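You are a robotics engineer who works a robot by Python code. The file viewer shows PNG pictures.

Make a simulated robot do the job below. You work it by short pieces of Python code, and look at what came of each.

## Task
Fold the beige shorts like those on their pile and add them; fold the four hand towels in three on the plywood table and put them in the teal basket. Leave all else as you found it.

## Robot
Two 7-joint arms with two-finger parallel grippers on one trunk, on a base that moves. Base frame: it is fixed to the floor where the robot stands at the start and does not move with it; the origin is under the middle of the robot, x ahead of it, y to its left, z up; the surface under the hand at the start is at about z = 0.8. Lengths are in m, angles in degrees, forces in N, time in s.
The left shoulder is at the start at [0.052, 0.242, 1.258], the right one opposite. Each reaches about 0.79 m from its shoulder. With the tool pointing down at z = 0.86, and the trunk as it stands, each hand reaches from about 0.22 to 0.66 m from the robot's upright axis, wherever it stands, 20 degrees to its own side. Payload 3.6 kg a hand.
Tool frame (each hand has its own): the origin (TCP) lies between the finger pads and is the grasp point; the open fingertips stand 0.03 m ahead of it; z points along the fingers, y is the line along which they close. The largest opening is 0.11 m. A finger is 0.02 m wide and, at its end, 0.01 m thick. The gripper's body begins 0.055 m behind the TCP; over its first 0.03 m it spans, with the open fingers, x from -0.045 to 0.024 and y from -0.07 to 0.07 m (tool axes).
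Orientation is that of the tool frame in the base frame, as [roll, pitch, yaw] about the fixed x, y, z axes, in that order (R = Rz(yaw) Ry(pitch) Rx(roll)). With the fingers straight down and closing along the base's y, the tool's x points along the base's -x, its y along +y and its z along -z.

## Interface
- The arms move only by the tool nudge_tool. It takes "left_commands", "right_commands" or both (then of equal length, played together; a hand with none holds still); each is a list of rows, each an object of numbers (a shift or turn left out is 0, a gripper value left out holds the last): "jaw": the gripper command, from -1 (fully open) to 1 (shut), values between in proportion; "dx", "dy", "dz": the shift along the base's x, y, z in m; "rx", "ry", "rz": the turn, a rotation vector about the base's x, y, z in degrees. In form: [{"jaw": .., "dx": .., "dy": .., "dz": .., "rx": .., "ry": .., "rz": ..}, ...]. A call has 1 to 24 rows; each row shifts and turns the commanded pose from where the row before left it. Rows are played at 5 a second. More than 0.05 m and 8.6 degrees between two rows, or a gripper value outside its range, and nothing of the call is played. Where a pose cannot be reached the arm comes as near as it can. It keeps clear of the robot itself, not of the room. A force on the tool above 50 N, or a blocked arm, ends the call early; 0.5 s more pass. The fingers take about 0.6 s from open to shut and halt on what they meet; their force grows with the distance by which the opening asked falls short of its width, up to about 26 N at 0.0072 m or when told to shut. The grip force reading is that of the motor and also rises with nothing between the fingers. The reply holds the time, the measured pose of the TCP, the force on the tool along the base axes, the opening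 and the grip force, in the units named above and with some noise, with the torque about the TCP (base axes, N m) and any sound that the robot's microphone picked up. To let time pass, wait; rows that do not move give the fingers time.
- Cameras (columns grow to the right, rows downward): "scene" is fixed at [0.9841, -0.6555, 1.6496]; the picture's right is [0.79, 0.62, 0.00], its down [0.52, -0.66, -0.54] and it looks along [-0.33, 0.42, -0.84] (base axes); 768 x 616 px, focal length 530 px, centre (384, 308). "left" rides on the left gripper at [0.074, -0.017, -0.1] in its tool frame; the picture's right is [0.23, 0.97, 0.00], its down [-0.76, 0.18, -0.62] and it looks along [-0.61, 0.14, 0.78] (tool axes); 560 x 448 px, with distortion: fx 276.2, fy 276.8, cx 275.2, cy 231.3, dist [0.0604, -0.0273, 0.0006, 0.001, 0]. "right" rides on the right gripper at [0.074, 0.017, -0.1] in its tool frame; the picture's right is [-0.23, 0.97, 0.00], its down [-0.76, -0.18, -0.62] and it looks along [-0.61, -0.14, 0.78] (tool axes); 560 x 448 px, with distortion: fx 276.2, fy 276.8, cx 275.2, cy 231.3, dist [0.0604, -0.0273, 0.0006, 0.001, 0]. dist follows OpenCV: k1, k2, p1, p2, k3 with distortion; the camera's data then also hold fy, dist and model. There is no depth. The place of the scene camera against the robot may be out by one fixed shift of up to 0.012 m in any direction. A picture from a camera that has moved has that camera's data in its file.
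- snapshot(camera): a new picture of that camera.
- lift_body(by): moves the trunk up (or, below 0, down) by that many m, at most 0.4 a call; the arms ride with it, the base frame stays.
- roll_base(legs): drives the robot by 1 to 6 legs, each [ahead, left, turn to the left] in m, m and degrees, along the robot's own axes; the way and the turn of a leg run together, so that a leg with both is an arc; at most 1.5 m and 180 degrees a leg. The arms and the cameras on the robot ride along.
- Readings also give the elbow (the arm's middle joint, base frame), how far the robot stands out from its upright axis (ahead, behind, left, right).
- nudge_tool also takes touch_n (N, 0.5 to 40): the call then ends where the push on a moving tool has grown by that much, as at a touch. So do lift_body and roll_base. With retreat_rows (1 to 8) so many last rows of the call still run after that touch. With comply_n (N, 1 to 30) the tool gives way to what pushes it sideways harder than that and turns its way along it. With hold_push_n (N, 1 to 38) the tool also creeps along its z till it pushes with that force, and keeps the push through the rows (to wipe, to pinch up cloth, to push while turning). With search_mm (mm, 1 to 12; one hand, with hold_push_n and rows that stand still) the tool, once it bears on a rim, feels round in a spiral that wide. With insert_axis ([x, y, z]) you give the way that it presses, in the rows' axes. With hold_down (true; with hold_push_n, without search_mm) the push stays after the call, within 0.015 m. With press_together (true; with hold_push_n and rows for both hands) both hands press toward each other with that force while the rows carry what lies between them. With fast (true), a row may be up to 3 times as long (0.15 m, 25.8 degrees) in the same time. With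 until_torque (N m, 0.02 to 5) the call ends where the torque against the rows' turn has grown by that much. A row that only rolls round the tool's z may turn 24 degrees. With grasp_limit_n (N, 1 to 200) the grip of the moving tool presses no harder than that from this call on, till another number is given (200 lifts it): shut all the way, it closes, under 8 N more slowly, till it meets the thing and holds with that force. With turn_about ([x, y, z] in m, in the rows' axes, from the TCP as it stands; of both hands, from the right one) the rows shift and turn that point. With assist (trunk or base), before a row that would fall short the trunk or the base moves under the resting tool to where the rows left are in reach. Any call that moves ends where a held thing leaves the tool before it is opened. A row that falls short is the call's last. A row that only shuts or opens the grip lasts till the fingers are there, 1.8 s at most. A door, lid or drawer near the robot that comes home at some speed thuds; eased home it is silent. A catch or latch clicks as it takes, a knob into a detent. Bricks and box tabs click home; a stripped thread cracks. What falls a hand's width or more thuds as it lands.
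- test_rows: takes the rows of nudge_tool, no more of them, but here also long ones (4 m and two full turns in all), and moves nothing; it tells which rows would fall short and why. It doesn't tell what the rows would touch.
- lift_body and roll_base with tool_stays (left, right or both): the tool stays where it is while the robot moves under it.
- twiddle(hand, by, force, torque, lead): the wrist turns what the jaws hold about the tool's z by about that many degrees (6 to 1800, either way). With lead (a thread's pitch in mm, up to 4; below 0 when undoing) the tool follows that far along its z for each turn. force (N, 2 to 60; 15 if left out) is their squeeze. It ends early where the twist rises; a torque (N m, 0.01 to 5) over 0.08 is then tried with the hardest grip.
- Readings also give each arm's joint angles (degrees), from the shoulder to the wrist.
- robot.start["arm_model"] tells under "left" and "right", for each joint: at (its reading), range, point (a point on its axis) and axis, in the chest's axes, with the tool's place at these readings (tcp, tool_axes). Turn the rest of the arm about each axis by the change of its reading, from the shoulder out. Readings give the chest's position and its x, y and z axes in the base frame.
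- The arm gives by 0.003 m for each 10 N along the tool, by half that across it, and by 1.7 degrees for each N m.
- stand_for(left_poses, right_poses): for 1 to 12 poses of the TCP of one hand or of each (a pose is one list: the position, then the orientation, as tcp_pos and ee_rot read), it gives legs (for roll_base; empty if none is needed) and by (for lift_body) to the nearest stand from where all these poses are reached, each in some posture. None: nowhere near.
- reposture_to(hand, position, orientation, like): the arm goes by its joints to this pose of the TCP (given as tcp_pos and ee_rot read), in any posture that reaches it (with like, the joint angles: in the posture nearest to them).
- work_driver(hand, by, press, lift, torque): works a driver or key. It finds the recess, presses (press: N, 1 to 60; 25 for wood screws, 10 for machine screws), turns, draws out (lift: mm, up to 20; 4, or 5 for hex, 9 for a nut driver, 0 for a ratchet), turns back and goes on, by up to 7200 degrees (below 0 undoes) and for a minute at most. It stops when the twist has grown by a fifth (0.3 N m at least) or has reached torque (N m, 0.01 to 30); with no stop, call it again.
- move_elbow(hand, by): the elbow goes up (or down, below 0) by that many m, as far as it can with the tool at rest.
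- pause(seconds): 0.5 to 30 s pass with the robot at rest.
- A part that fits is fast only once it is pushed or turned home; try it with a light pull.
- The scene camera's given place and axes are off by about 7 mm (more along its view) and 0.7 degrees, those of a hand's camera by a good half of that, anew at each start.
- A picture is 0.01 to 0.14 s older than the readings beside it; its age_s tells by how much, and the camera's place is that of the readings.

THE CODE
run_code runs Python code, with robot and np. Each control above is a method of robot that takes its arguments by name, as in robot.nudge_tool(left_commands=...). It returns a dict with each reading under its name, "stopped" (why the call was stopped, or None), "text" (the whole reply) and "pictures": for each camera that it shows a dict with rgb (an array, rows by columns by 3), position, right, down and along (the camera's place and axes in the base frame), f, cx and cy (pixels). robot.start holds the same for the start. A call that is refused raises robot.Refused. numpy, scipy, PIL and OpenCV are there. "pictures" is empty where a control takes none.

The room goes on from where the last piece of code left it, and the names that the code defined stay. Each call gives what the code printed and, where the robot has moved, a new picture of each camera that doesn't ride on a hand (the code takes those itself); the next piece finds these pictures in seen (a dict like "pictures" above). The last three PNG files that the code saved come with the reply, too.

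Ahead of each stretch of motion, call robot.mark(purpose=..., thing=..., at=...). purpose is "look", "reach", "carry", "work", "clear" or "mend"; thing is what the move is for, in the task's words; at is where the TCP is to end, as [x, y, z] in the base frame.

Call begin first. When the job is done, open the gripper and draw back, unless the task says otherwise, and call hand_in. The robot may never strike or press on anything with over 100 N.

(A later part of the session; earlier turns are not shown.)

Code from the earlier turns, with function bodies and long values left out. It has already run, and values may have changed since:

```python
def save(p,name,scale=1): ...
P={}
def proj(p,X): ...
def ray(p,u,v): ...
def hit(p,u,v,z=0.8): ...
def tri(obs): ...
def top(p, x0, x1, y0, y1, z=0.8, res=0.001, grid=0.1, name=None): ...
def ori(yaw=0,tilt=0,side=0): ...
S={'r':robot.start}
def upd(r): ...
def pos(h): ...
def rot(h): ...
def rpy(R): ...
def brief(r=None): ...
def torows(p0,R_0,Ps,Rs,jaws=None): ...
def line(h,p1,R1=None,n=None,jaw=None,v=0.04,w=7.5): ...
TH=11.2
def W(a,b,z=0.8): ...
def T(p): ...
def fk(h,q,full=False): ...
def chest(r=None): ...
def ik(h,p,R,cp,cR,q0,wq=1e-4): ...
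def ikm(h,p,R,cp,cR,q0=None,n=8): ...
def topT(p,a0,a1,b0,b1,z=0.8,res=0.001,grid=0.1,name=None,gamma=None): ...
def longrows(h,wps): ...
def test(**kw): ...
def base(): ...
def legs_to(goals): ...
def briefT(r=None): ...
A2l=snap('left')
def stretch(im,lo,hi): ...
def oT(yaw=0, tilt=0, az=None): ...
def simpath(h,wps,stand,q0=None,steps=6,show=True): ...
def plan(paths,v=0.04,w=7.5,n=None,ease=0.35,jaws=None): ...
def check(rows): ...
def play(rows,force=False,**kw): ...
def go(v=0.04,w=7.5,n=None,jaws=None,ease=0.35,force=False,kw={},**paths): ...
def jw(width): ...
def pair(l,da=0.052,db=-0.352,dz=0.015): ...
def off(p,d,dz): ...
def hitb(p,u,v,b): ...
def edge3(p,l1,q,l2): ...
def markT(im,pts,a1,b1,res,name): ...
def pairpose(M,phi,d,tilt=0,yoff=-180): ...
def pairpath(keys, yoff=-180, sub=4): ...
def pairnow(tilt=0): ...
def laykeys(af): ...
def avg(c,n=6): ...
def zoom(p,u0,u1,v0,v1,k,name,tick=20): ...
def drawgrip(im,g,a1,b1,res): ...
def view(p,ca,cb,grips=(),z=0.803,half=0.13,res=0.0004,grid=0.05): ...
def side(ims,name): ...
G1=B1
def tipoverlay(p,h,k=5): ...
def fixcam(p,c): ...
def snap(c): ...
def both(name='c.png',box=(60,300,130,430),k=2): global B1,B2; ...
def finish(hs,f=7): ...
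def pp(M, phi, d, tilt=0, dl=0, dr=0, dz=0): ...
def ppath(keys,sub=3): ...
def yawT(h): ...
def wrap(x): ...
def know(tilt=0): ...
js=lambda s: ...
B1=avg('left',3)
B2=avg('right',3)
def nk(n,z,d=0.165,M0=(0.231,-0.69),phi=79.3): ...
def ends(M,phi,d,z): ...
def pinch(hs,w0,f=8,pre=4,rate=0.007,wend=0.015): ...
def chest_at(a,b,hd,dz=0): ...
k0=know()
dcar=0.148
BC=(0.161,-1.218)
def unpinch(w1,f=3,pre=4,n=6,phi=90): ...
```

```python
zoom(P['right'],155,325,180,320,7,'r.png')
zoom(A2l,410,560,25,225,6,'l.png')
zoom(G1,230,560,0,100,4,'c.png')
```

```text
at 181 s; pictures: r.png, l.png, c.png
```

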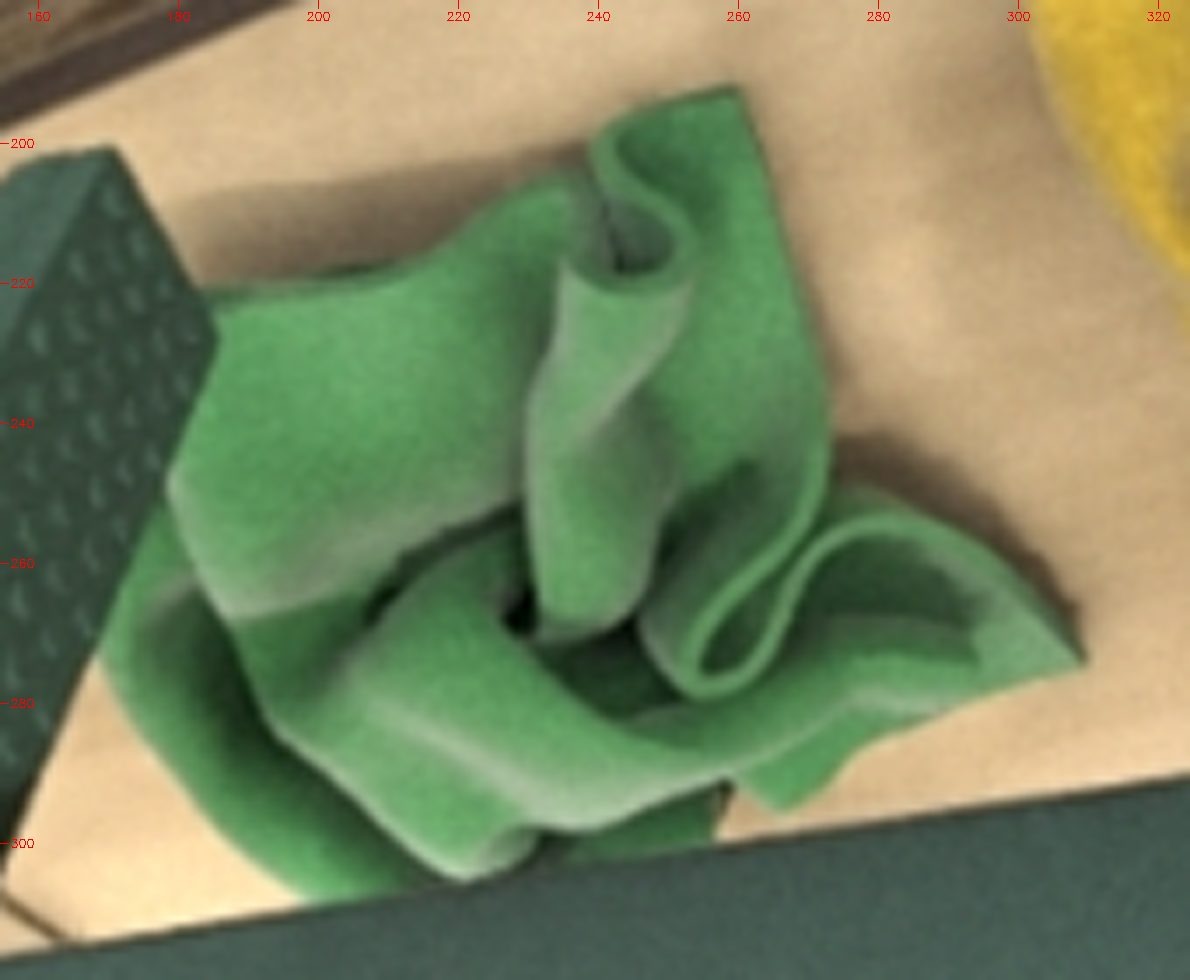

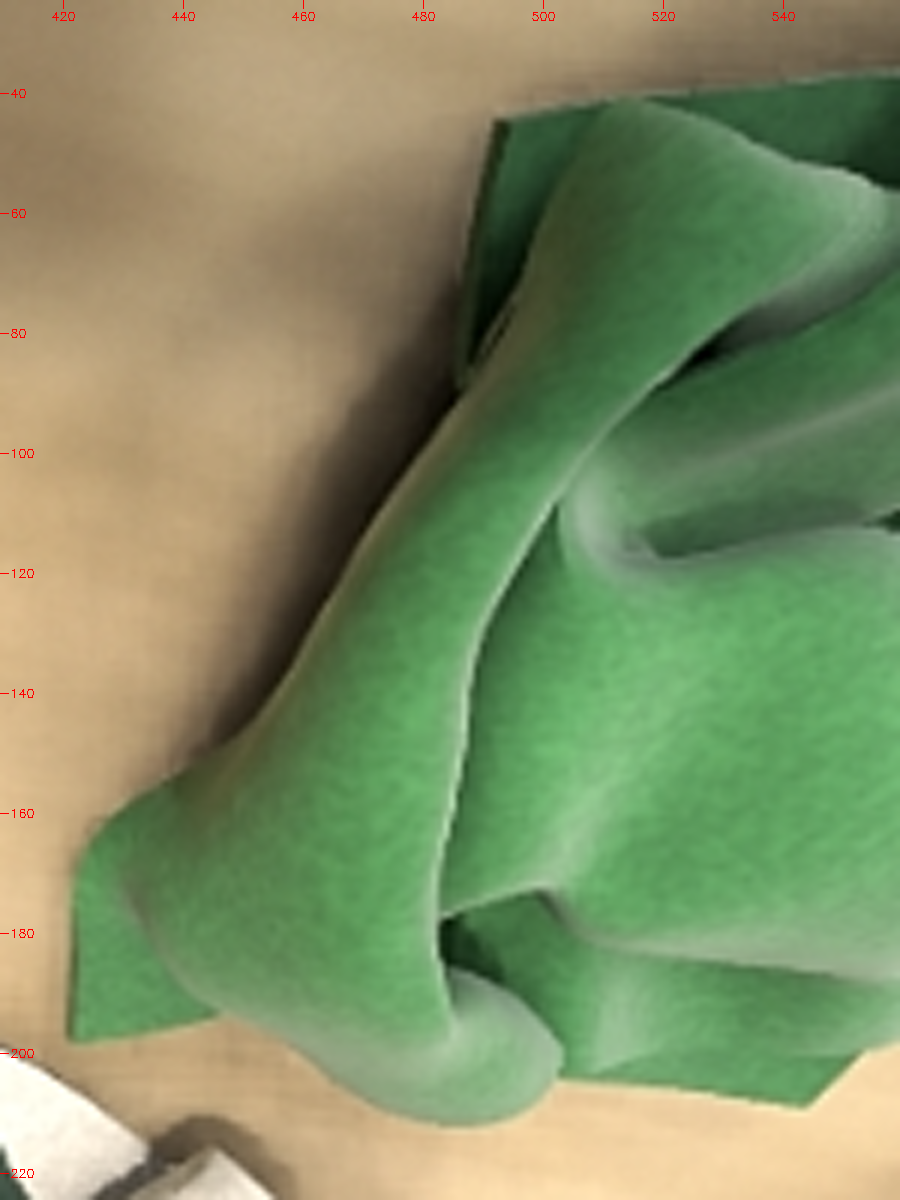

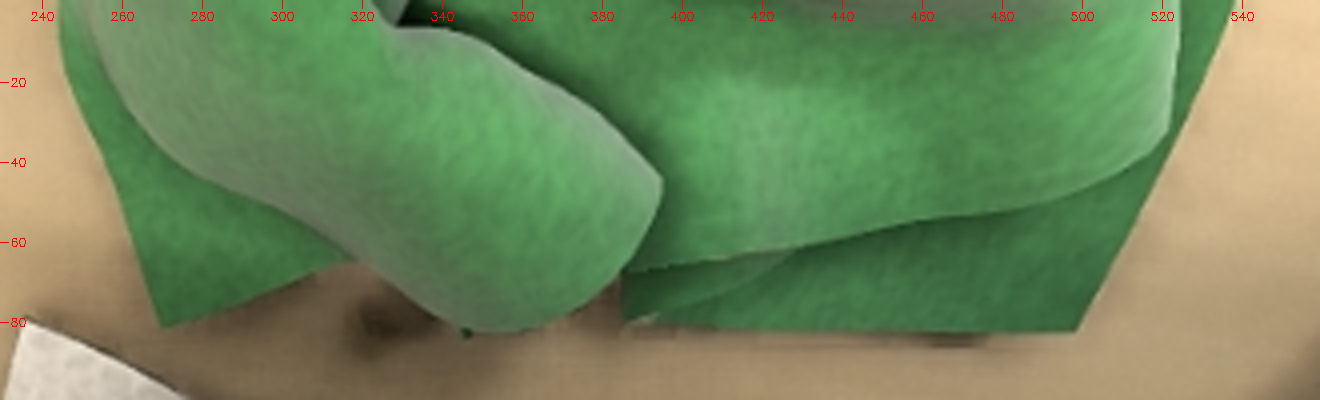

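```python
for stp in [(-0.26,-0.50,18),(-0.27,-0.48,22)]:
    print(stp)
    ql=simpath('left',[(W(0.1,-0.35,1.0),oT(0)),(W(0.04,-0.25,0.92),oT(0)),(W(0.04,-0.25,0.83),oT(0)),(W(0.04,-0.215,0.83),oT(0)),(W(0.05,-0.27,1.1),oT(-10)),(W(0.06,-0.30,1.24),oT(-72))],stp,steps=8)
    qr=simpath('right',[(W(0.2,-0.45,1.0),oT(-180)),(W(0.18,-0.26,0.92),oT(-180)),(W(0.18,-0.26,0.83),oT(-180)),(W(0.25,-0.3,1.1),oT(-190)),(W(0.13,-0.52,1.24),oT(-252))],stp,steps=8)
stf=(-0.22,-0.68,0)
for h,sg,yw,q in [('left',1,-90,ql),('right',-1,-270,qr)]:
    b=-0.68+sg*0.113
    simpath(h,[(W(0.10,b,1.24),oT(yw)),(W(0.06,b,1.21),oT(yw)),(W(0.25,b,1.06),oT(yw)),(W(0.41,b,0.92),oT(yw)),(W(0.26,b,0.855),oT(yw)),(W(0.11,b,0.83),oT(yw))],stf,q0=q[-1][0])
```

```text
(-0.26, -0.5, 18)
left [ 0.1  -0.35  1.  ] err 0.000/0.000 [ 102.   20.  -90.  115.  128. -110.  112.] elb [ 0.   -0.08  1.19] wr [ 0.1  -0.35  1.19]
left [ 0.04 -0.25  0.92] err 0.000/0.000 [  86.   43.  -90.  131.  112. -109.  105.] elb [-0.09  0.01  1.12] wr [ 0.04 -0.25  1.11]
left [ 0.04 -0.25  0.83] err 0.000/0.000 [  72.   42.  -91.  124.   94. -103.   97.] elb [-0.1  -0.    1.06] wr [ 0.04 -0.25  1.02]
left [ 0.04 -0.21  0.83] err 0.000/0.000 [  71.   48.  -90.  123.   94. -101.   90.] elb [-0.13  0.02  1.07] wr [ 0.04 -0.22  1.02]
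left [ 0.05 -0.27  1.1 ] err 0.000/0.000 [ 115.   38.  -83.  125.  150. -118.  101.] elb [-0.07 -0.01  1.25] wr [ 0.05 -0.27  1.29]
left [ 0.06 -0.3   1.24] err 0.028/0.028 [ 142.   31.  -92.  111.  163. -112.   27.] elb [-0.1  -0.05  1.37] wr [ 0.04 -0.3   1.41]
right [ 0.2  -0.45  1.  ] err 0.000/0.000 [  99.   29.  -87.  108. -126.  113.   59.] elb [ 0.2  -0.74  1.18] wr [ 0.2  -0.45  1.19]
right [ 0.18 -0.26  0.92] err 0.000/0.000 [  91.   -7.  -91.   66. -130.  105.   58.] elb [ 0.16 -0.55  1.13] wr [ 0.18 -0.26  1.11]
right [ 0.18 -0.26  0.83] err 0.000/0.000 [  83.  -10.  -97.   58. -129.   93.   60.] elb [ 0.14 -0.54  1.09] wr [ 0.18 -0.26  1.02]
right [ 0.25 -0.3   1.1 ] err 0.000/0.000 [ 113.   -2.  -91.   57. -118.  119.   48.] elb [ 0.16 -0.57  1.25] wr [ 0.25 -0.3   1.29]
right [ 0.13 -0.52  1.24] err 0.000/0.000 [ 126.   34.  -71.  109. -115.  147.  116.] elb [ 0.17 -0.78  1.31] wr [ 0.13 -0.52  1.43]
(-0.27, -0.48, 22)
left [ 0.1  -0.35  1.  ] err 0.000/0.000 [ 101.   11.  -89.  107.  128. -111.  110.] elb [-0.01 -0.08  1.18] wr [ 0.1  -0.35  1.19]
left [ 0.04 -0.25  0.92] err 0.000/0.000 [  87.   33.  -90.  124.  113. -110.  105.] elb [-0.09  0.01  1.12] wr [ 0.04 -0.25  1.11]
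left [ 0.04 -0.25  0.83] err 0.000/0.000 [  73.   32.  -92.  118.   96. -104.   98.] elb [-0.11 -0.    1.05] wr [ 0.04 -0.25  1.02]
left [ 0.04 -0.21  0.83] err 0.000/0.000 [  73.   38.  -91.  118.   96. -103.   91.] elb [-0.13  0.02  1.06] wr [ 0.04 -0.22  1.02]
left [ 0.05 -0.27  1.1 ] err 0.000/0.000 [ 114.   28.  -83.  118.  148. -117.  100.] elb [-0.07 -0.01  1.25] wr [ 0.05 -0.27  1.29]
left [ 0.06 -0.3   1.24] err 0.023/0.023 [ 137.   22.  -86.  104.  163. -116.   30.] elb [-0.1  -0.05  1.36] wr [ 0.04 -0.3   1.42]
right [ 0.2  -0.45  1.  ] err 0.000/0.000 [ 100.   39.  -88.  113. -125.  112.   60.] elb [ 0.2  -0.74  1.18] wr [ 0.2  -0.45  1.19]
right [ 0.18 -0.26  0.92] err 0.000/0.000 [  91.    3.  -91.   76. -130.  105.   63.] elb [ 0.18 -0.55  1.13] wr [ 0.18 -0.26  1.11]
right [ 0.18 -0.26  0.83] err 0.000/0.000 [  86.    1. -101.   69. -125.   90.   67.] elb [ 0.17 -0.54  1.1 ] wr [ 0.18 -0.26  1.02]
right [ 0.25 -0.3   1.1 ] err 0.000/0.000 [ 114.    9.  -92.   68. -115.  118.   53.] elb [ 0.18 -0.58  1.26] wr [ 0.25 -0.3   1.29]
right [ 0.13 -0.52  1.24] err 0.000/0.000 [ 131.   44.  -76.  113. -111.  145.  115.] elb [ 0.16 -0.78  1.31] wr [ 0.13 -0.52  1.43]
left [ 0.1  -0.57  1.24] err 0.040/0.040 [ 148.   37.  -93.  122.  163. -106.   28.] elb [ 0.04 -0.27  1.37] wr [ 0.08 -0.56  1.41]
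left [ 0.06 -0.57  1.21] err 0.033/0.039 [ 148.   38.  -92.  131.  163. -101.   32.] elb [ 0.03 -0.27  1.37] wr [ 0.05 -0.56  1.38]
left [ 0.25 -0.57  1.06] err 0.000/0.011 [ 120.   31. -103.  104.  139. -102.   12.] elb [ 0.13 -0.31  1.27] wr [ 0.25 -0.57  1.25]
left [ 0.41 -0.57  0.92] err 0.000/0.000 [  97.   11. -101.   50.  125.  -96.  -22.] elb [ 0.17 -0.41  1.16] wr [ 0.41 -0.57  1.11]
left [ 0.26 -0.57  0.86] err 0.000/0.000 [  95.   28. -109.   98.  108.  -83.    6.] elb [ 0.15 -0.32  1.15] wr [ 0.26 -0.57  1.04]
left [ 0.11 -0.57  0.83] err 0.000/0.000 [  92.   31. -116.  127.   90.  -84.   35.] elb [ 0.14 -0.3   1.13] wr [ 0.11 -0.57  1.02]
right [ 0.1  -0.79  1.24] err 0.000/0.000 [133.  32. -75. 114. -98. 133. 133.] elb [ 0.09 -1.07  1.34] wr [ 0.1  -0.79  1.43]
right [ 0.06 -0.79  1.21] err 0.000/0.000 [128.  32. -69. 125. -94. 129. 146.] elb [ 0.1  -1.07  1.32] wr [ 0.06 -0.79  1.4 ]
right [ 0.25 -0.79  1.06] err 0.000/0.000 [ 112.   31.  -92.  103. -115.  112.  126.] elb [ 0.14 -1.06  1.23] wr [ 0.25 -0.79  1.25]
right [ 0.41 -0.79  0.92] err 0.000/0.000 [  96.   10.  -98.   50. -117.   98.  100.] elb [ 0.17 -0.95  1.15] wr [ 0.41 -0.79  1.11]
right [ 0.26 -0.79  0.86] err 0.000/0.000 [  88.   29.  -99.   97. -129.   92.  133.] elb [ 0.14 -1.05  1.11] wr [ 0.26 -0.79  1.04]
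right [ 0.11 -0.79  0.83] err 0.000/0.000 [  82.   34. -105.  127. -146.   96.  158.] elb [ 0.12 -1.08  1.08] wr [ 0.11 -0.79  1.02]
at 181 s; pictures: none, as the robot has not moved
```

```python
robot.mark(purpose='reach',thing='the green hand towel',at=list(W(0.04,-0.26,0.93)))
upd(robot.roll_base(legs=legs_to([(-0.25,-0.72,0),(-0.27,-0.485,21)]))); briefT()
C1=snap('left');C2=snap('right'); save(C1,'l.png',1.5)
rows=plan(dict(left=[(W(0.06,-0.33,0.98),oT(10)),(W(0.035,-0.26,0.935),oT(0))],right=[(W(0.21,-0.45,0.99),oT(-170)),(W(0.19,-0.265,0.935),oT(-180))]),jaws={'left':jw(0.03),'right':jw(0.043)})
print(check(rows))
```

```text
t 184.6 stopped None baseT [-0.265 -0.485] 21.3 chestz 1.1766
  left [ 0.1407 -0.4188  1.0004] [179.8, -0.3, -132.6] F [0.6, -0.4, 0.3] w 0.0522 g 0.1 elb [ 0.02 -0.16  1.21] q [ 106.   -2.  -94.   90.  130. -103.  139.]
  right [ 0.2594 -0.5803  1.0007] [-179.7, 0.1, 47.4] F [-0.4, -0.1, 0.5] w 0.0524 g 0.0 elb [ 0.15 -0.85  1.2 ] q [ 107.   59.  -96.  113. -120.  107.    4.]
every row is in reach
at 185 s; pictures: scene, l.png
```

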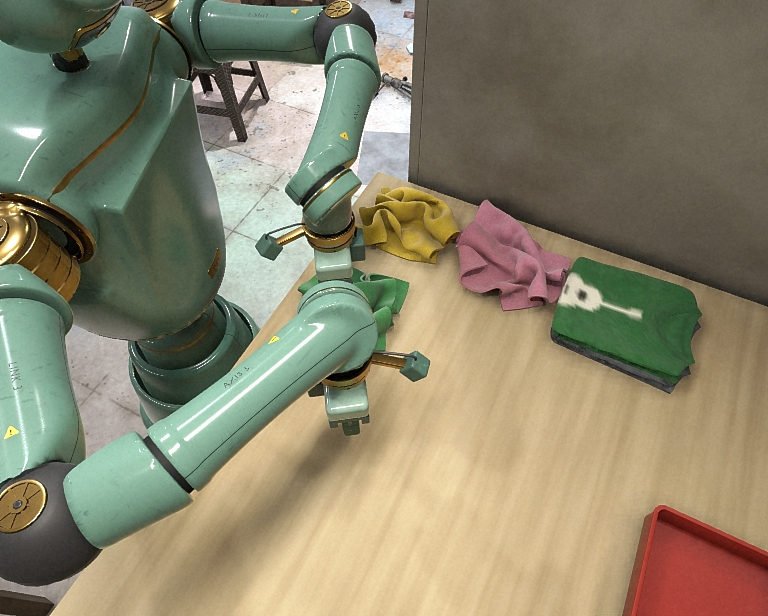

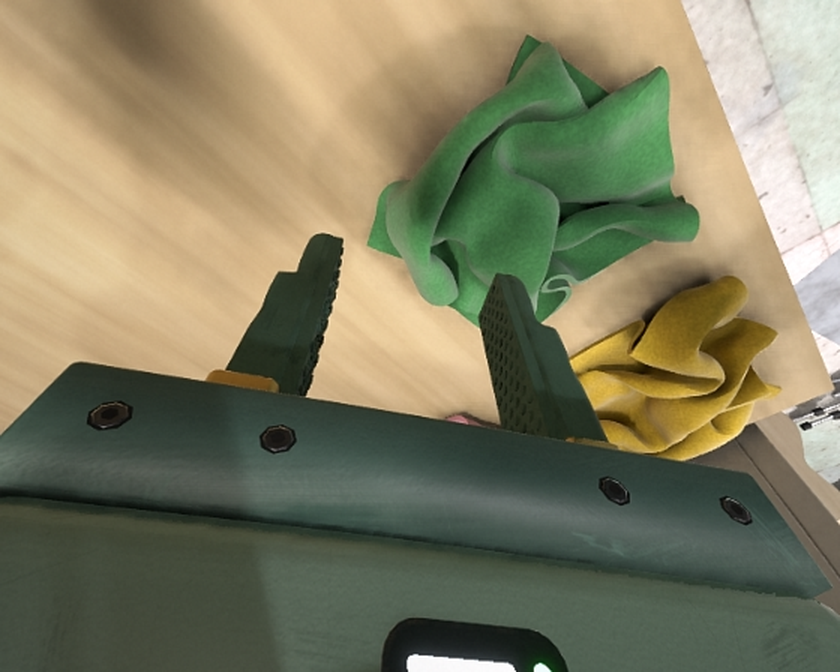

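```python
play(rows); briefT(); both(box=(0,320,0,560),k=1.3)
side([view(B1,0.09,-0.27,half=0.11,res=0.00035),view(B2,0.15,-0.27,half=0.11,res=0.00035)],'t.png')
```

```text
t 187.7 stopped None baseT [-0.265 -0.486] 21.3 chestz 1.1771
  left [ 0.0353 -0.2598  0.9351] [179.9, -0.1, -168.7] F [0.3, -0.2, -0.3] w 0.0302 g 0.0 elb [-0.08  0.01  1.14] q [  93.   33.  -94.  126.  115. -106.  106.]
  right [ 0.1909 -0.2651  0.9355] [180.0, -0.3, 11.2] F [-0.4, -0.1, 0.1] w 0.0433 g 0.1 elb [ 0.18 -0.55  1.14] q [  93.    2.  -91.   74. -128.  105.   60.]
at 188 s; pictures: scene, c.png, t.png
```

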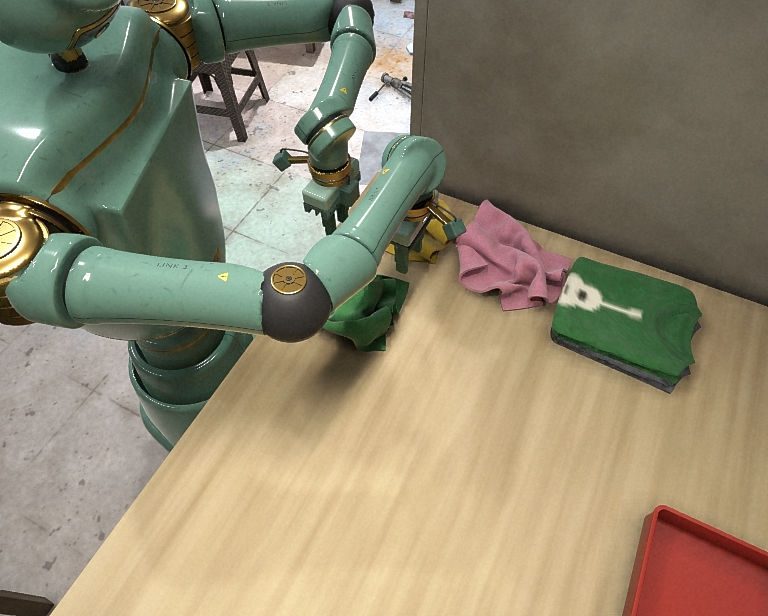

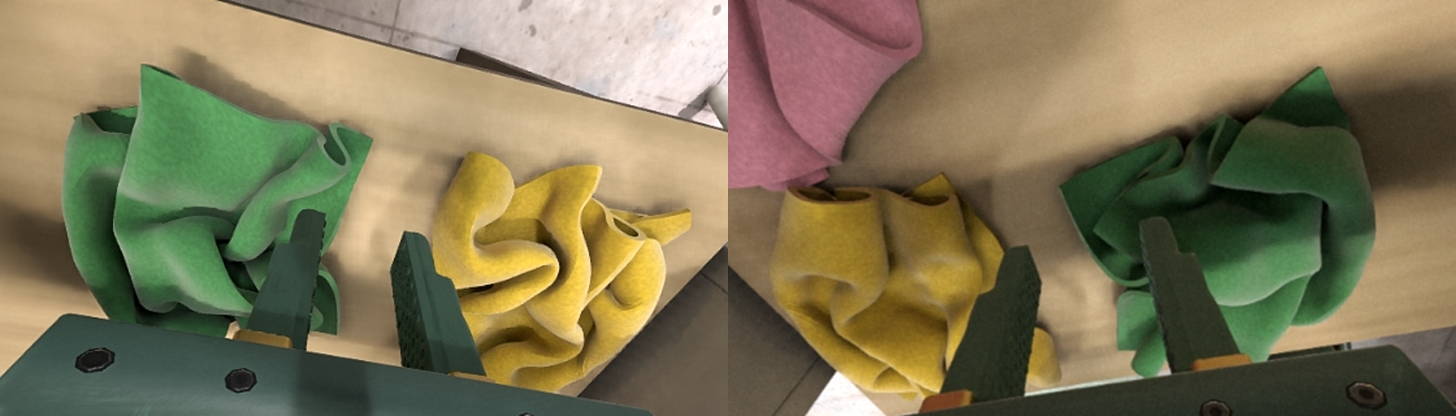

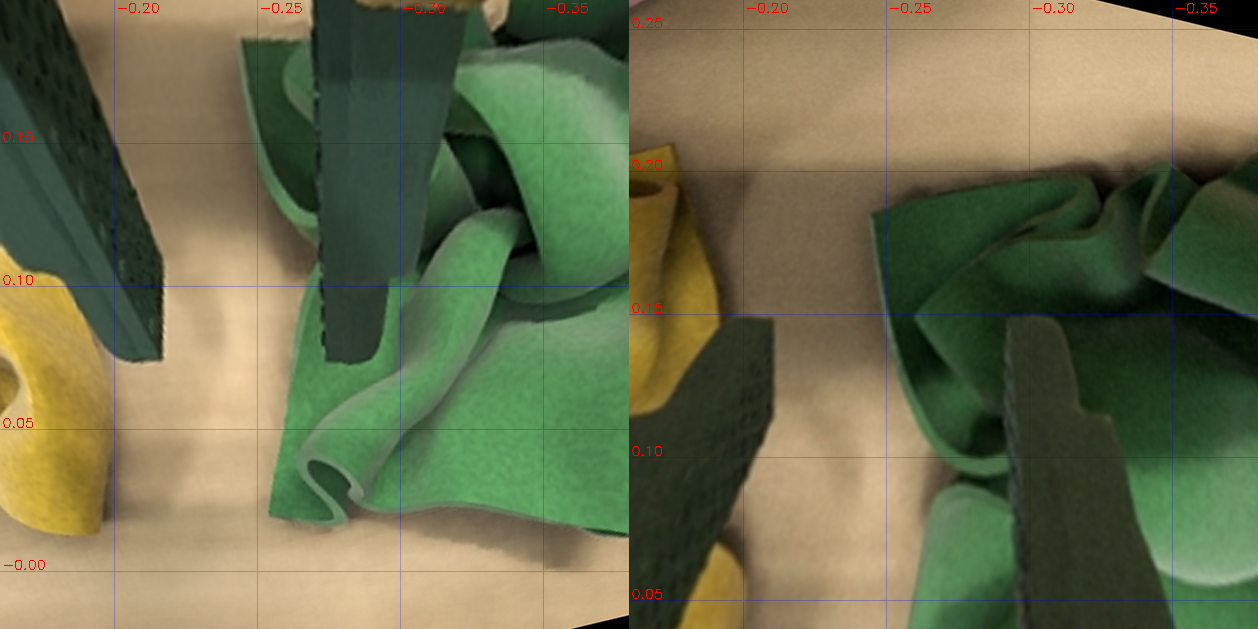

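```python
robot.mark(purpose='reach',thing='the green hand towel',at=list(W(0.036,-0.2625,0.835)))
go(v=0.018,ease=0.2,left=[(W(0.036,-0.243,0.875),oT(-4,5,-90)),(W(0.036,-0.243,0.843),oT(-4,5,-90)),(W(0.036,-0.2625,0.839),oT(-4,5,-90))],
   right=[(W(0.2,-0.268,0.875),oT(-168)),(W(0.2,-0.268,0.843),oT(-168)),(W(0.181,-0.2715,0.839),oT(-168))],jaws={'left':jw(0.001),'right':jw(0.043)}); briefT(); both('c0.png')
```

```text
t 189.6 stopped None baseT [-0.265 -0.486] 21.3 chestz 1.1769
  left [ 0.0356 -0.2621  0.839 ] [-174.9, 0.6, -172.7] F [0.4, 0.0, -0.1] w 0.0 g 18.5 elb [-0.11  0.    1.06] q [ 75.  35. -93. 120.  96. -97.  91.]
  right [ 0.1805 -0.2718  0.8381] [-180.0, 0.2, 23.3] F [-0.3, 0.1, 0.4] w 0.0433 g 0.0 elb [ 0.17 -0.55  1.09] q [  84.    2.  -96.   71. -131.   95.   52.]
at 190 s; pictures: scene, c0.png
```

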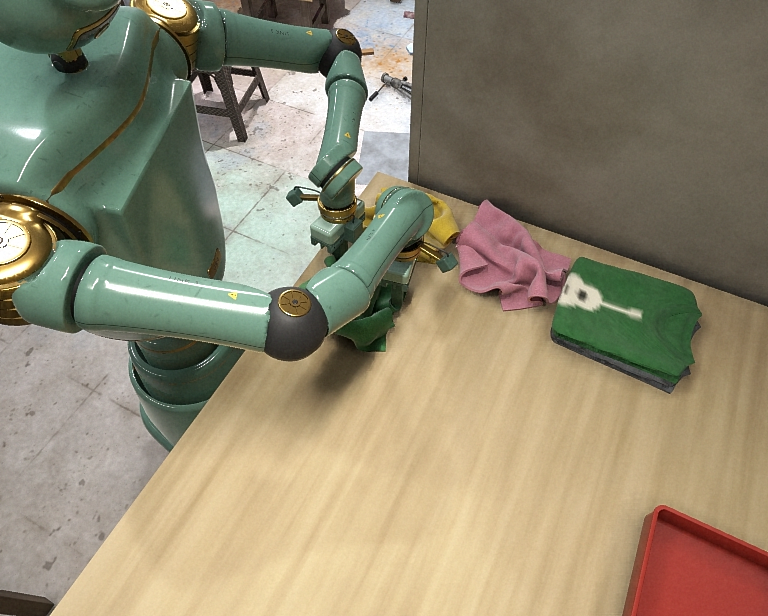

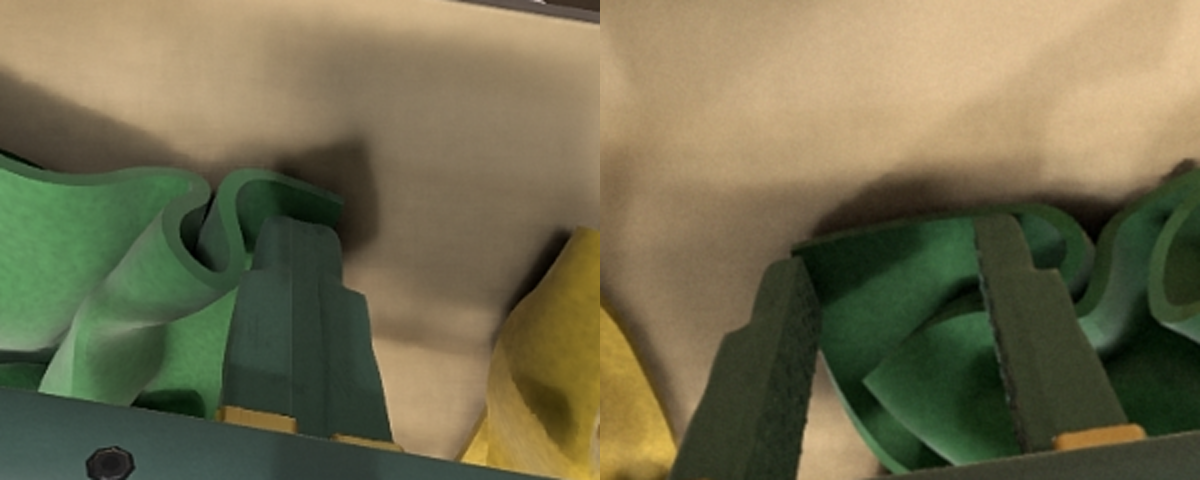

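```python
robot.mark(purpose='work',thing='the green hand towel',at=list(W(0.036,-0.2625,0.834)))
rows=[{'dz':0}]*4+[{'jaw':jw(w)} for w in (0.014,0.022,0.030,0.038,0.046)]
upd(robot.nudge_tool(left_commands=rows,hold_push_n=4)); briefT()
go(v=0.004,right=[(W(0.177,-0.2745,0.838),oT(-168))]); both('c0.png')
side([view(B1,0.06,-0.27,[(*T(pos('left'))[:2],-4,0.046)],half=0.07,res=0.00025),view(B2,0.17,-0.27,[(*T(pos('right'))[:2],12,0.043)],half=0.07,res=0.00025)],'t.png')
```

```text
t 191.8 stopped None baseT [-0.265 -0.486] 21.3 chestz 1.1769
  left [ 0.0354 -0.2628  0.8332] [-174.8, 0.5, -172.8] F [-0.7, -0.4, 4.7] w 0.0462 g 0.1 elb [-0.11  0.    1.06] q [ 74.  35. -93. 120.  95. -97.  90.]
  right [ 0.1806 -0.2717  0.8383] [-180.0, 0.2, 23.3] F [-0.1, -0.1, 0.5] w 0.0433 g 0.1 elb [ 0.17 -0.55  1.09] q [  84.    2.  -96.   71. -131.   95.   52.]
at 193 s; pictures: scene, c0.png, t.png
```

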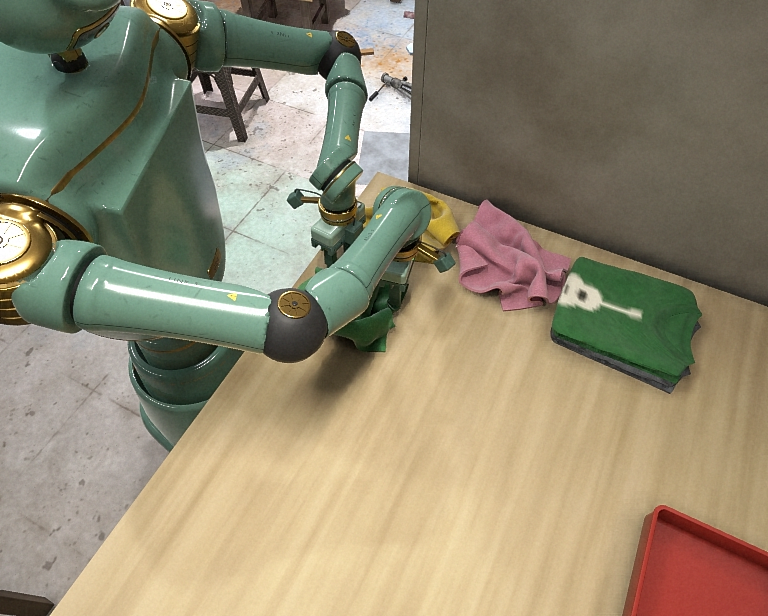

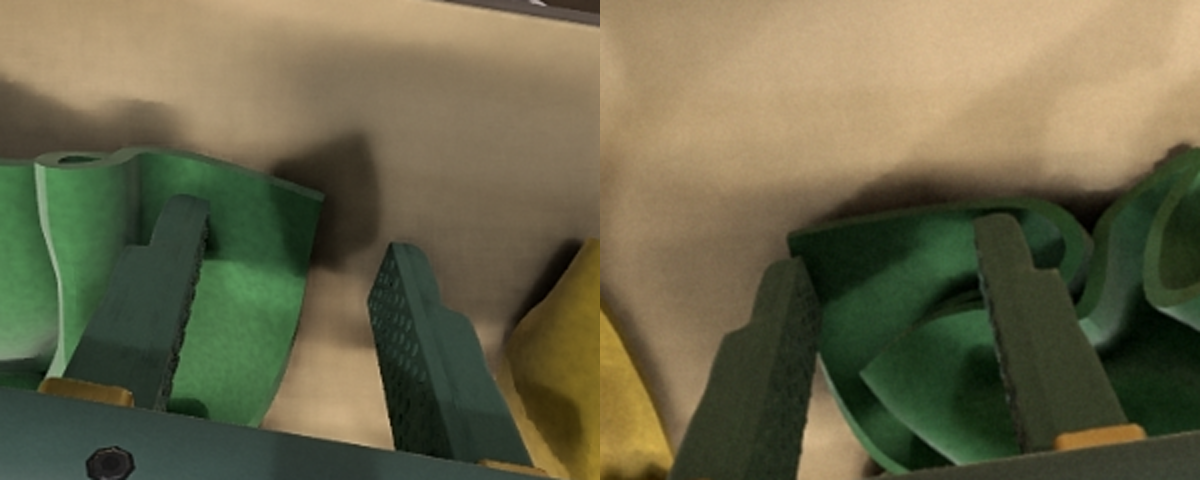

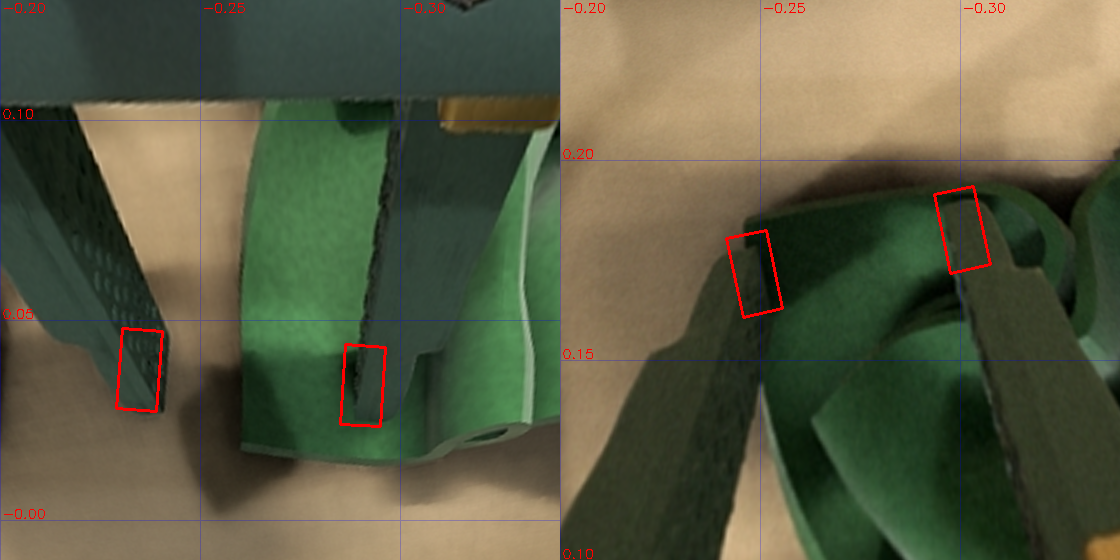

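```python
go(v=0.008,left=[(W(0.035,-0.268,0.8405),oT(-2,2,-90)),(W(0.034,-0.2875,0.838),oT(0))],right=[(W(0.177,-0.2755,0.838),oT(-168))]*2,jaws={'left':jw(0.043)}); both('c0.png')
pinch(['left','right'],0.043,f=8,pre=4); briefT(); both()
```

```text
t 200.8 stopped None baseT [-0.265 -0.486] 21.3 chestz 1.177
  left [ 0.0342 -0.2892  0.8332] [-180.0, 0.2, -169.1] F [-0.6, -1.6, 7.9] w 0.0044 g 25.6 elb [-0.08 -0.02  1.06] q [  77.   27.  -97.  119.   96. -102.  104.]
  right [ 0.1769 -0.2755  0.833 ] [-179.8, -0.5, 23.1] F [1.5, 0.3, 7.8] w 0.0063 g 8.1 elb [ 0.17 -0.56  1.09] q [  83.    2.  -96.   73. -132.   94.   54.]
at 201 s; pictures: scene, c0.png, c.png
```

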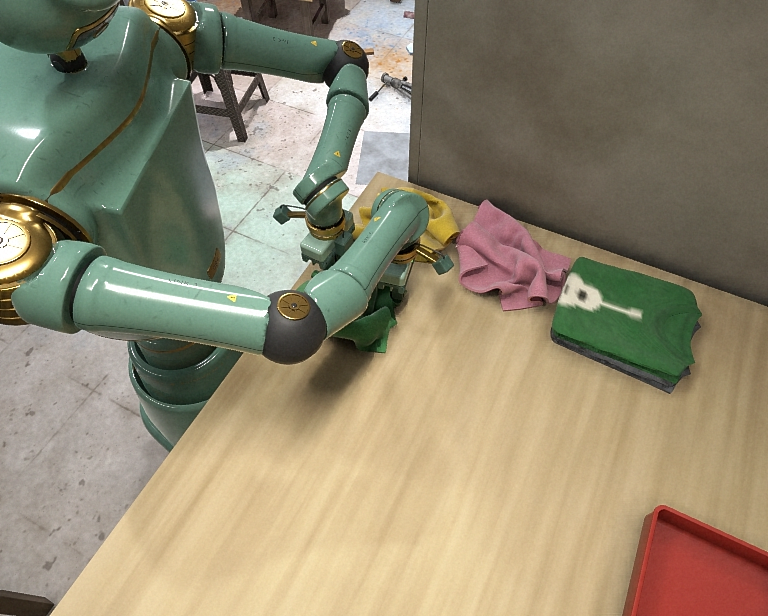

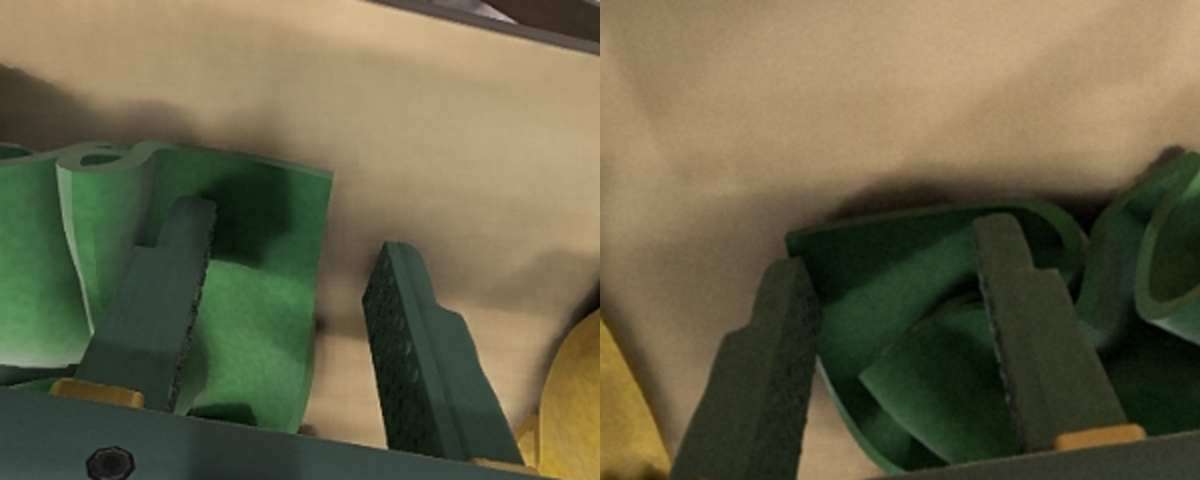

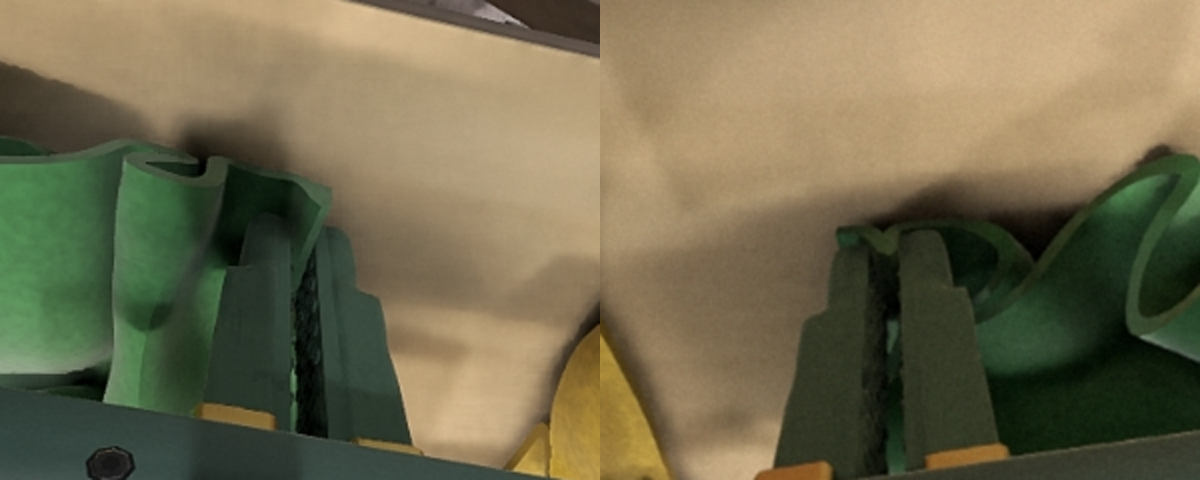

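```python
k0=know(); print(np.round(k0,3))
robot.mark(purpose='carry',thing='the green hand towel',at=list(W(0.04,-0.30,0.97)))
play(plan(ppath([k0,[0.125,-0.29,0.97,182,0.18,0,0,4]],sub=1),v=0.02)); briefT(); both(box=(0,320,60,500),k=1.5)
```

```text
[ 1.06000e-01 -2.82000e-01  8.33000e-01  1.85503e+02  1.43000e-01
  0.00000e+00 -5.80300e+00  6.39900e+00  0.00000e+00]
t 202.9 stopped None baseT [-0.265 -0.486] 21.3 chestz 1.1769
  left [ 0.0343 -0.2914  0.9674] [180.0, 0.1, -166.8] F [0.6, -0.1, 0.0] w 0.0044 g 26.2 elb [-0.06 -0.02  1.17] q [  97.   27.  -92.  126.  122. -108.  114.]
  right [ 0.2146 -0.2864  0.966 ] [179.7, 0.2, 17.1] F [-0.3, -0.1, 0.5] w 0.0044 g 25.8 elb [ 0.19 -0.57  1.17] q [  98.    6.  -92.   75. -124.  107.   50.]
at 203 s; pictures: scene, c.png
```

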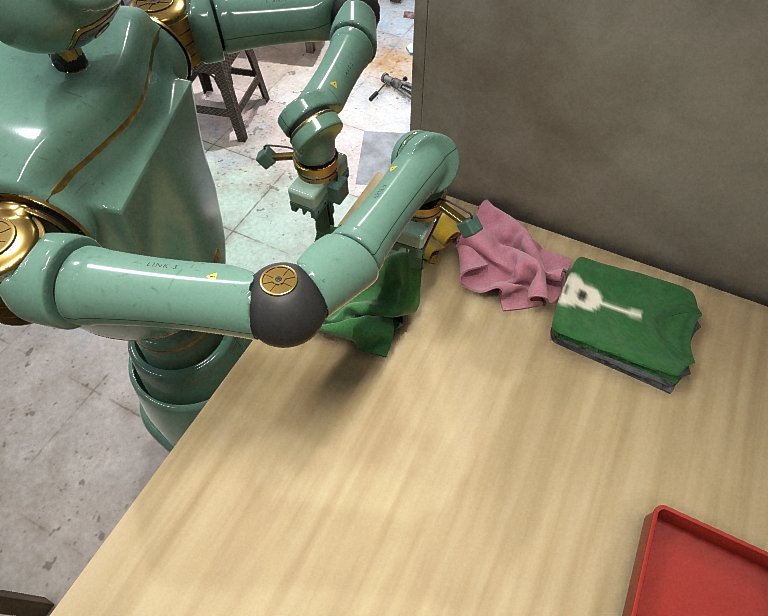

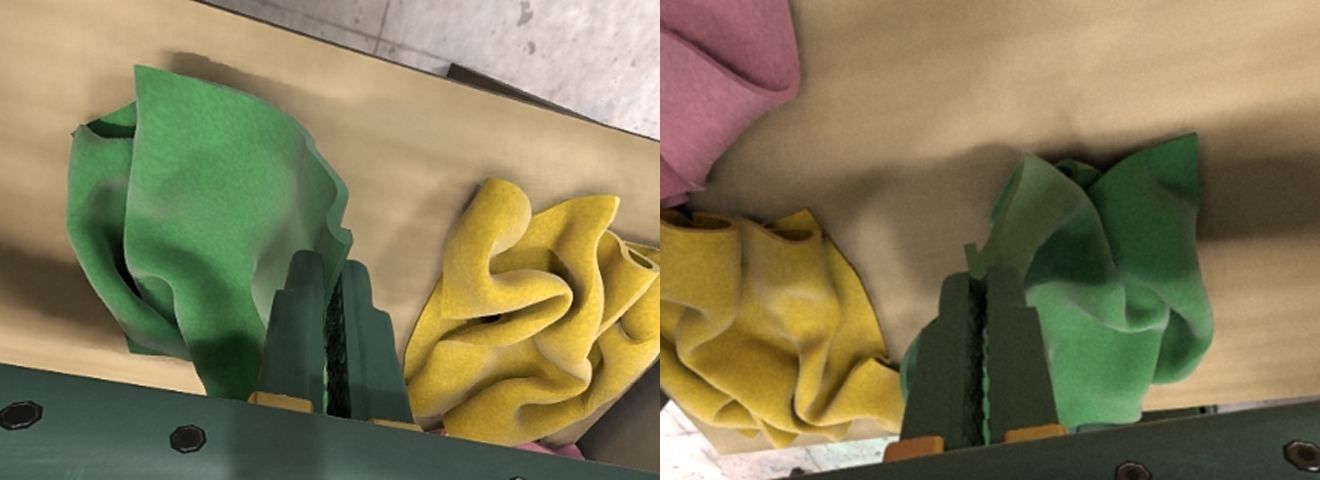

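```python
k0=know()
keys=[k0,[0.17,-0.33,1.12,172,0.205,3],[0.25,-0.39,1.21,140,0.218,8],[0.29,-0.41,1.245,111.3,0.22,14]]
pth=ppath(keys)
bb=base(); st=(*T([bb[0],bb[1],0])[:2],bb[2]-TH)
simpath('left',pth['left'][2::3],st);
robot.mark(purpose='carry',thing='the green hand towel',at=list(pth['left'][-1][0]))
play(plan(pth,v=0.03,w=7)); briefT(); both(box=(0,320,0,560),k=1.3)
```

```text
left [ 0.07 -0.32  1.12] err 0.000/0.000 [ 119.   19.  -84.  113.  151. -119.  106.] elb [-0.04 -0.06  1.28] wr [ 0.07 -0.33  1.31]
left [ 0.17 -0.32  1.21] err 0.000/0.000 [ 122.    7.  -77.   81.  159. -142.   72.] elb [-0.01 -0.12  1.3 ] wr [ 0.15 -0.34  1.4 ]
left [ 0.25 -0.31  1.25] err 0.000/0.000 [ 115.   -5.  -58.   57.  143. -160.   39.] elb [ 0.01 -0.18  1.27] wr [ 0.21 -0.32  1.43]
t 208.1 stopped None baseT [-0.265 -0.486] 21.3 chestz 1.1769
  left [ 0.2516 -0.3083  1.2444] [166.0, -0.2, 122.7] F [0.5, -0.8, 0.0] w 0.0044 g 25.8 elb [ 0.   -0.18  1.29] q [ 120.   -4.  -69.   54.  140. -144.   25.]
  right [ 0.3308 -0.5132  1.2444] [-166.2, 0.2, -57.3] F [-0.6, 0.0, -0.1] w 0.0042 g 26.3 elb [ 0.17 -0.76  1.3 ] q [ 127.   39.  -86.   81. -129.  132.   85.]
at 209 s; pictures: scene, c.png
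```

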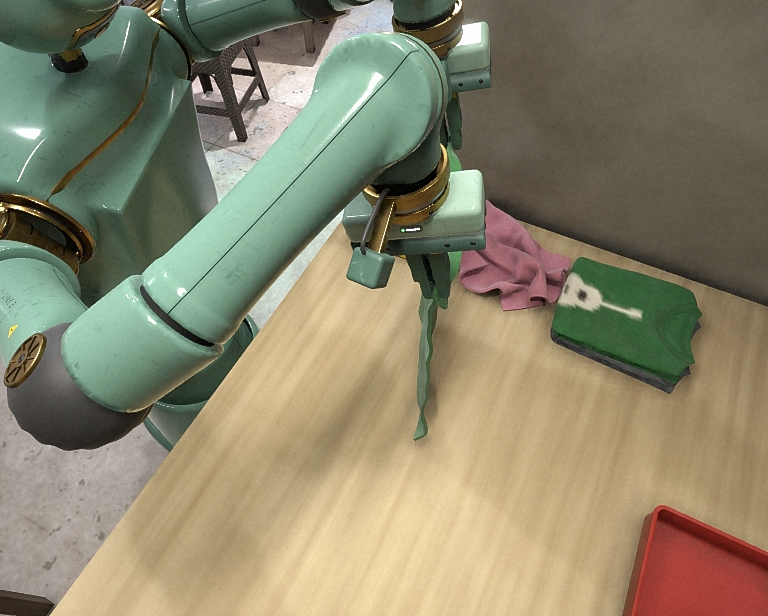

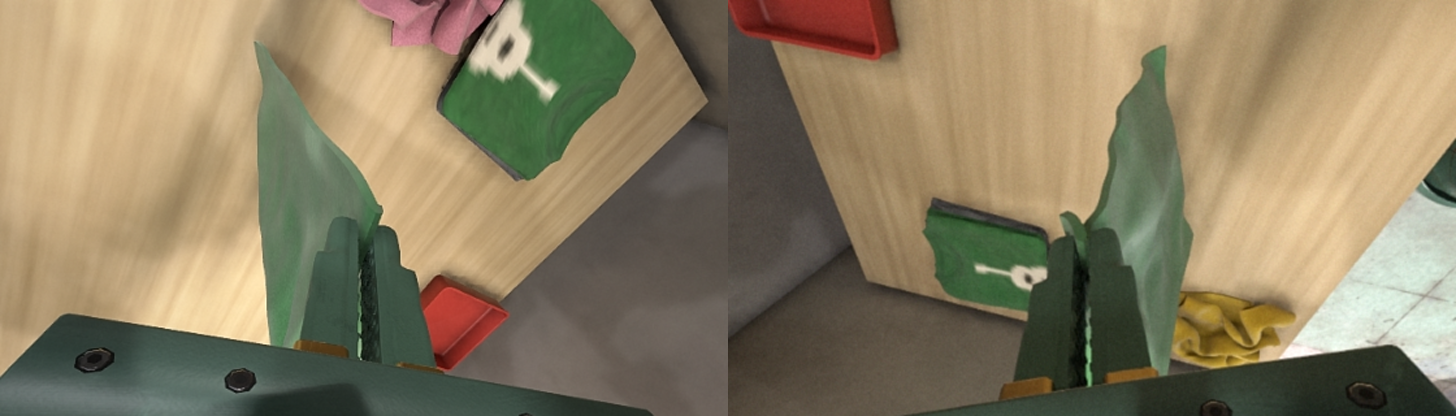

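```python
BM=-0.63
robot.mark(purpose='carry',thing='the green hand towel',at=list(W(0.445,BM+0.113,1.24)))
upd(robot.roll_base(legs=legs_to([(-0.205,BM+0.02,0)]))); briefT()
DD=0.227
k0=know(14); print(np.round(k0,3))
play(plan(ppath([k0,[0.445,BM,1.245,90,DD,27]],sub=1),v=0.025)); briefT(); both(box=(0,320,0,560),k=1.3)
```

```text
t 210.9 stopped None baseT [-0.206 -0.606] -0.2 chestz 1.1772
  left [ 0.3396 -0.6323  1.2445] [166.0, -0.2, 101.5] F [-0.1, -1.0, 0.1] w 0.0044 g 26.1 elb [ 0.15 -0.42  1.29] q [ 120.   -4.  -69.   54.  140. -144.   25.]
  right [ 0.3396 -0.8514  1.2448] [-166.0, 0.0, -78.8] F [-0.6, 0.1, -0.2] w 0.0044 g 25.6 elb [ 0.1  -1.02  1.3 ] q [ 128.   39.  -86.   81. -129.  132.   85.]
[ 3.4000e-01 -7.4200e-01  1.2450e+00  9.0012e+01  2.1900e-01  1.4000e+01
  2.3800e-01 -1.2000e-02 -0.0000e+00]
t 213.7 stopped None baseT [-0.206 -0.606] -0.2 chestz 1.1772
  left [ 0.4445 -0.5184  1.2459] [153.0, 0.0, 101.0] F [-0.4, -1.7, -0.6] w 0.0042 g 26.1 elb [ 0.17 -0.36  1.26] q [ 112.    6.  -58.   52.  106. -131.   -4.]
  right [ 0.4452 -0.7452  1.2447] [-153.1, 0.1, -78.8] F [-0.7, 0.2, 0.0] w 0.0044 g 26.7 elb [ 0.15 -0.91  1.3 ] q [ 121.   16.  -82.   57. -136.  114.   92.]
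at 214 s; pictures: scene, c.png
```

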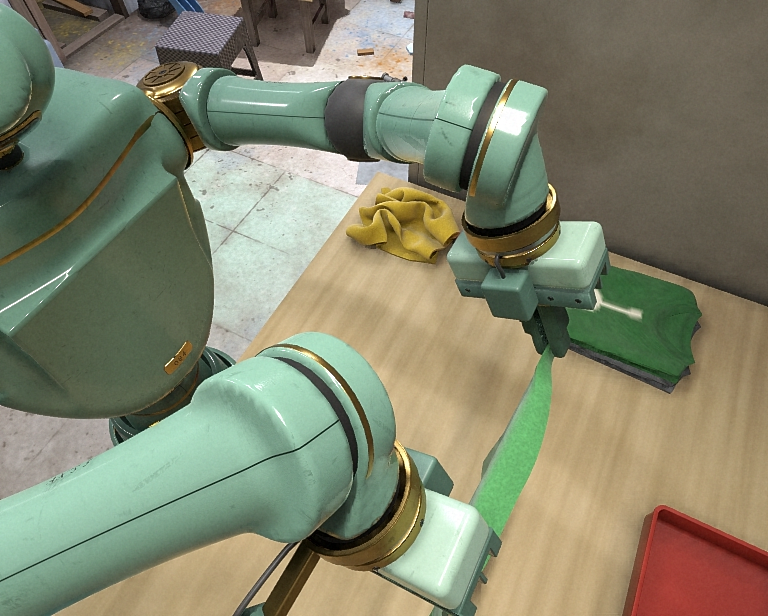

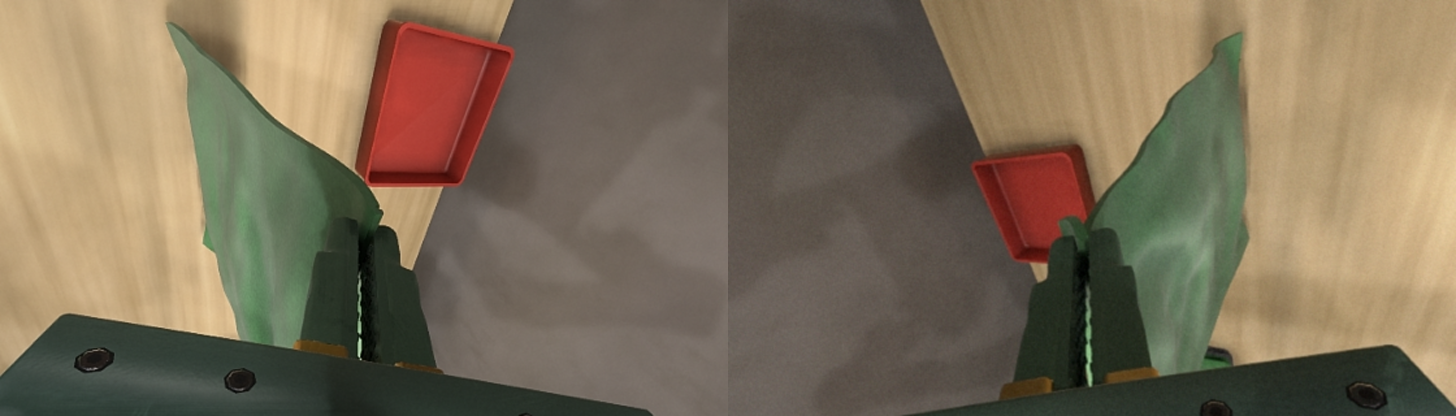

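```python
X,e=tri([(B1,129,17),(B2,401,182)]);print(T(X).round(3),e)
X,e=tri([(B1,157,187),(B2,395,25)]);print(T(X).round(3),e)
```

```text
[ 0.44  -0.504  0.806] [array([6.2, 1.7]), array([4.3, 0. ])]
[ 0.46  -0.762  0.827] [array([3.2, 0.2]), array([ 4.5, -1. ])]
at 214 s; pictures: none, as the robot has not moved
```

```python
robot.mark(purpose='work',thing='the green hand towel',at=list(W(0.095,BM+0.113,0.935)))
k0=know(27); DD=0.225
play(plan(ppath([k0,[0.425,BM,1.218,90,DD,25],[0.365,BM,1.175,90,DD,18],[0.24,BM,1.06,90,DD,8],[0.095,BM,0.935,90,DD,0]]),v=0.025)); briefT(); both(box=(0,320,0,560),k=1.3)
s7=snap('scene'); topT(s7,0.0,0.55,-0.9,-0.4,z=0.803,res=0.0007,grid=0.05,name='t.png');
```

```text
t 219.9 stopped None baseT [-0.206 -0.606] -0.2 chestz 1.1773
  left [ 0.0949 -0.5168  0.9344] [-180.0, -0.1, 101.6] F [0.3, -0.5, -0.4] w 0.0044 g 25.5 elb [ 0.14 -0.23  1.09] q [  81.   31.  -85.  137.  118. -122.   57.]
  right [ 0.0946 -0.7424  0.9355] [180.0, -0.2, -78.8] F [-0.3, 0.4, 0.0] w 0.0044 g 26.0 elb [ 0.12 -1.03  1.1 ] q [  82.   40.  -85.  141. -144.  119.  150.]
at 220 s; pictures: scene, c.png, t.png
```

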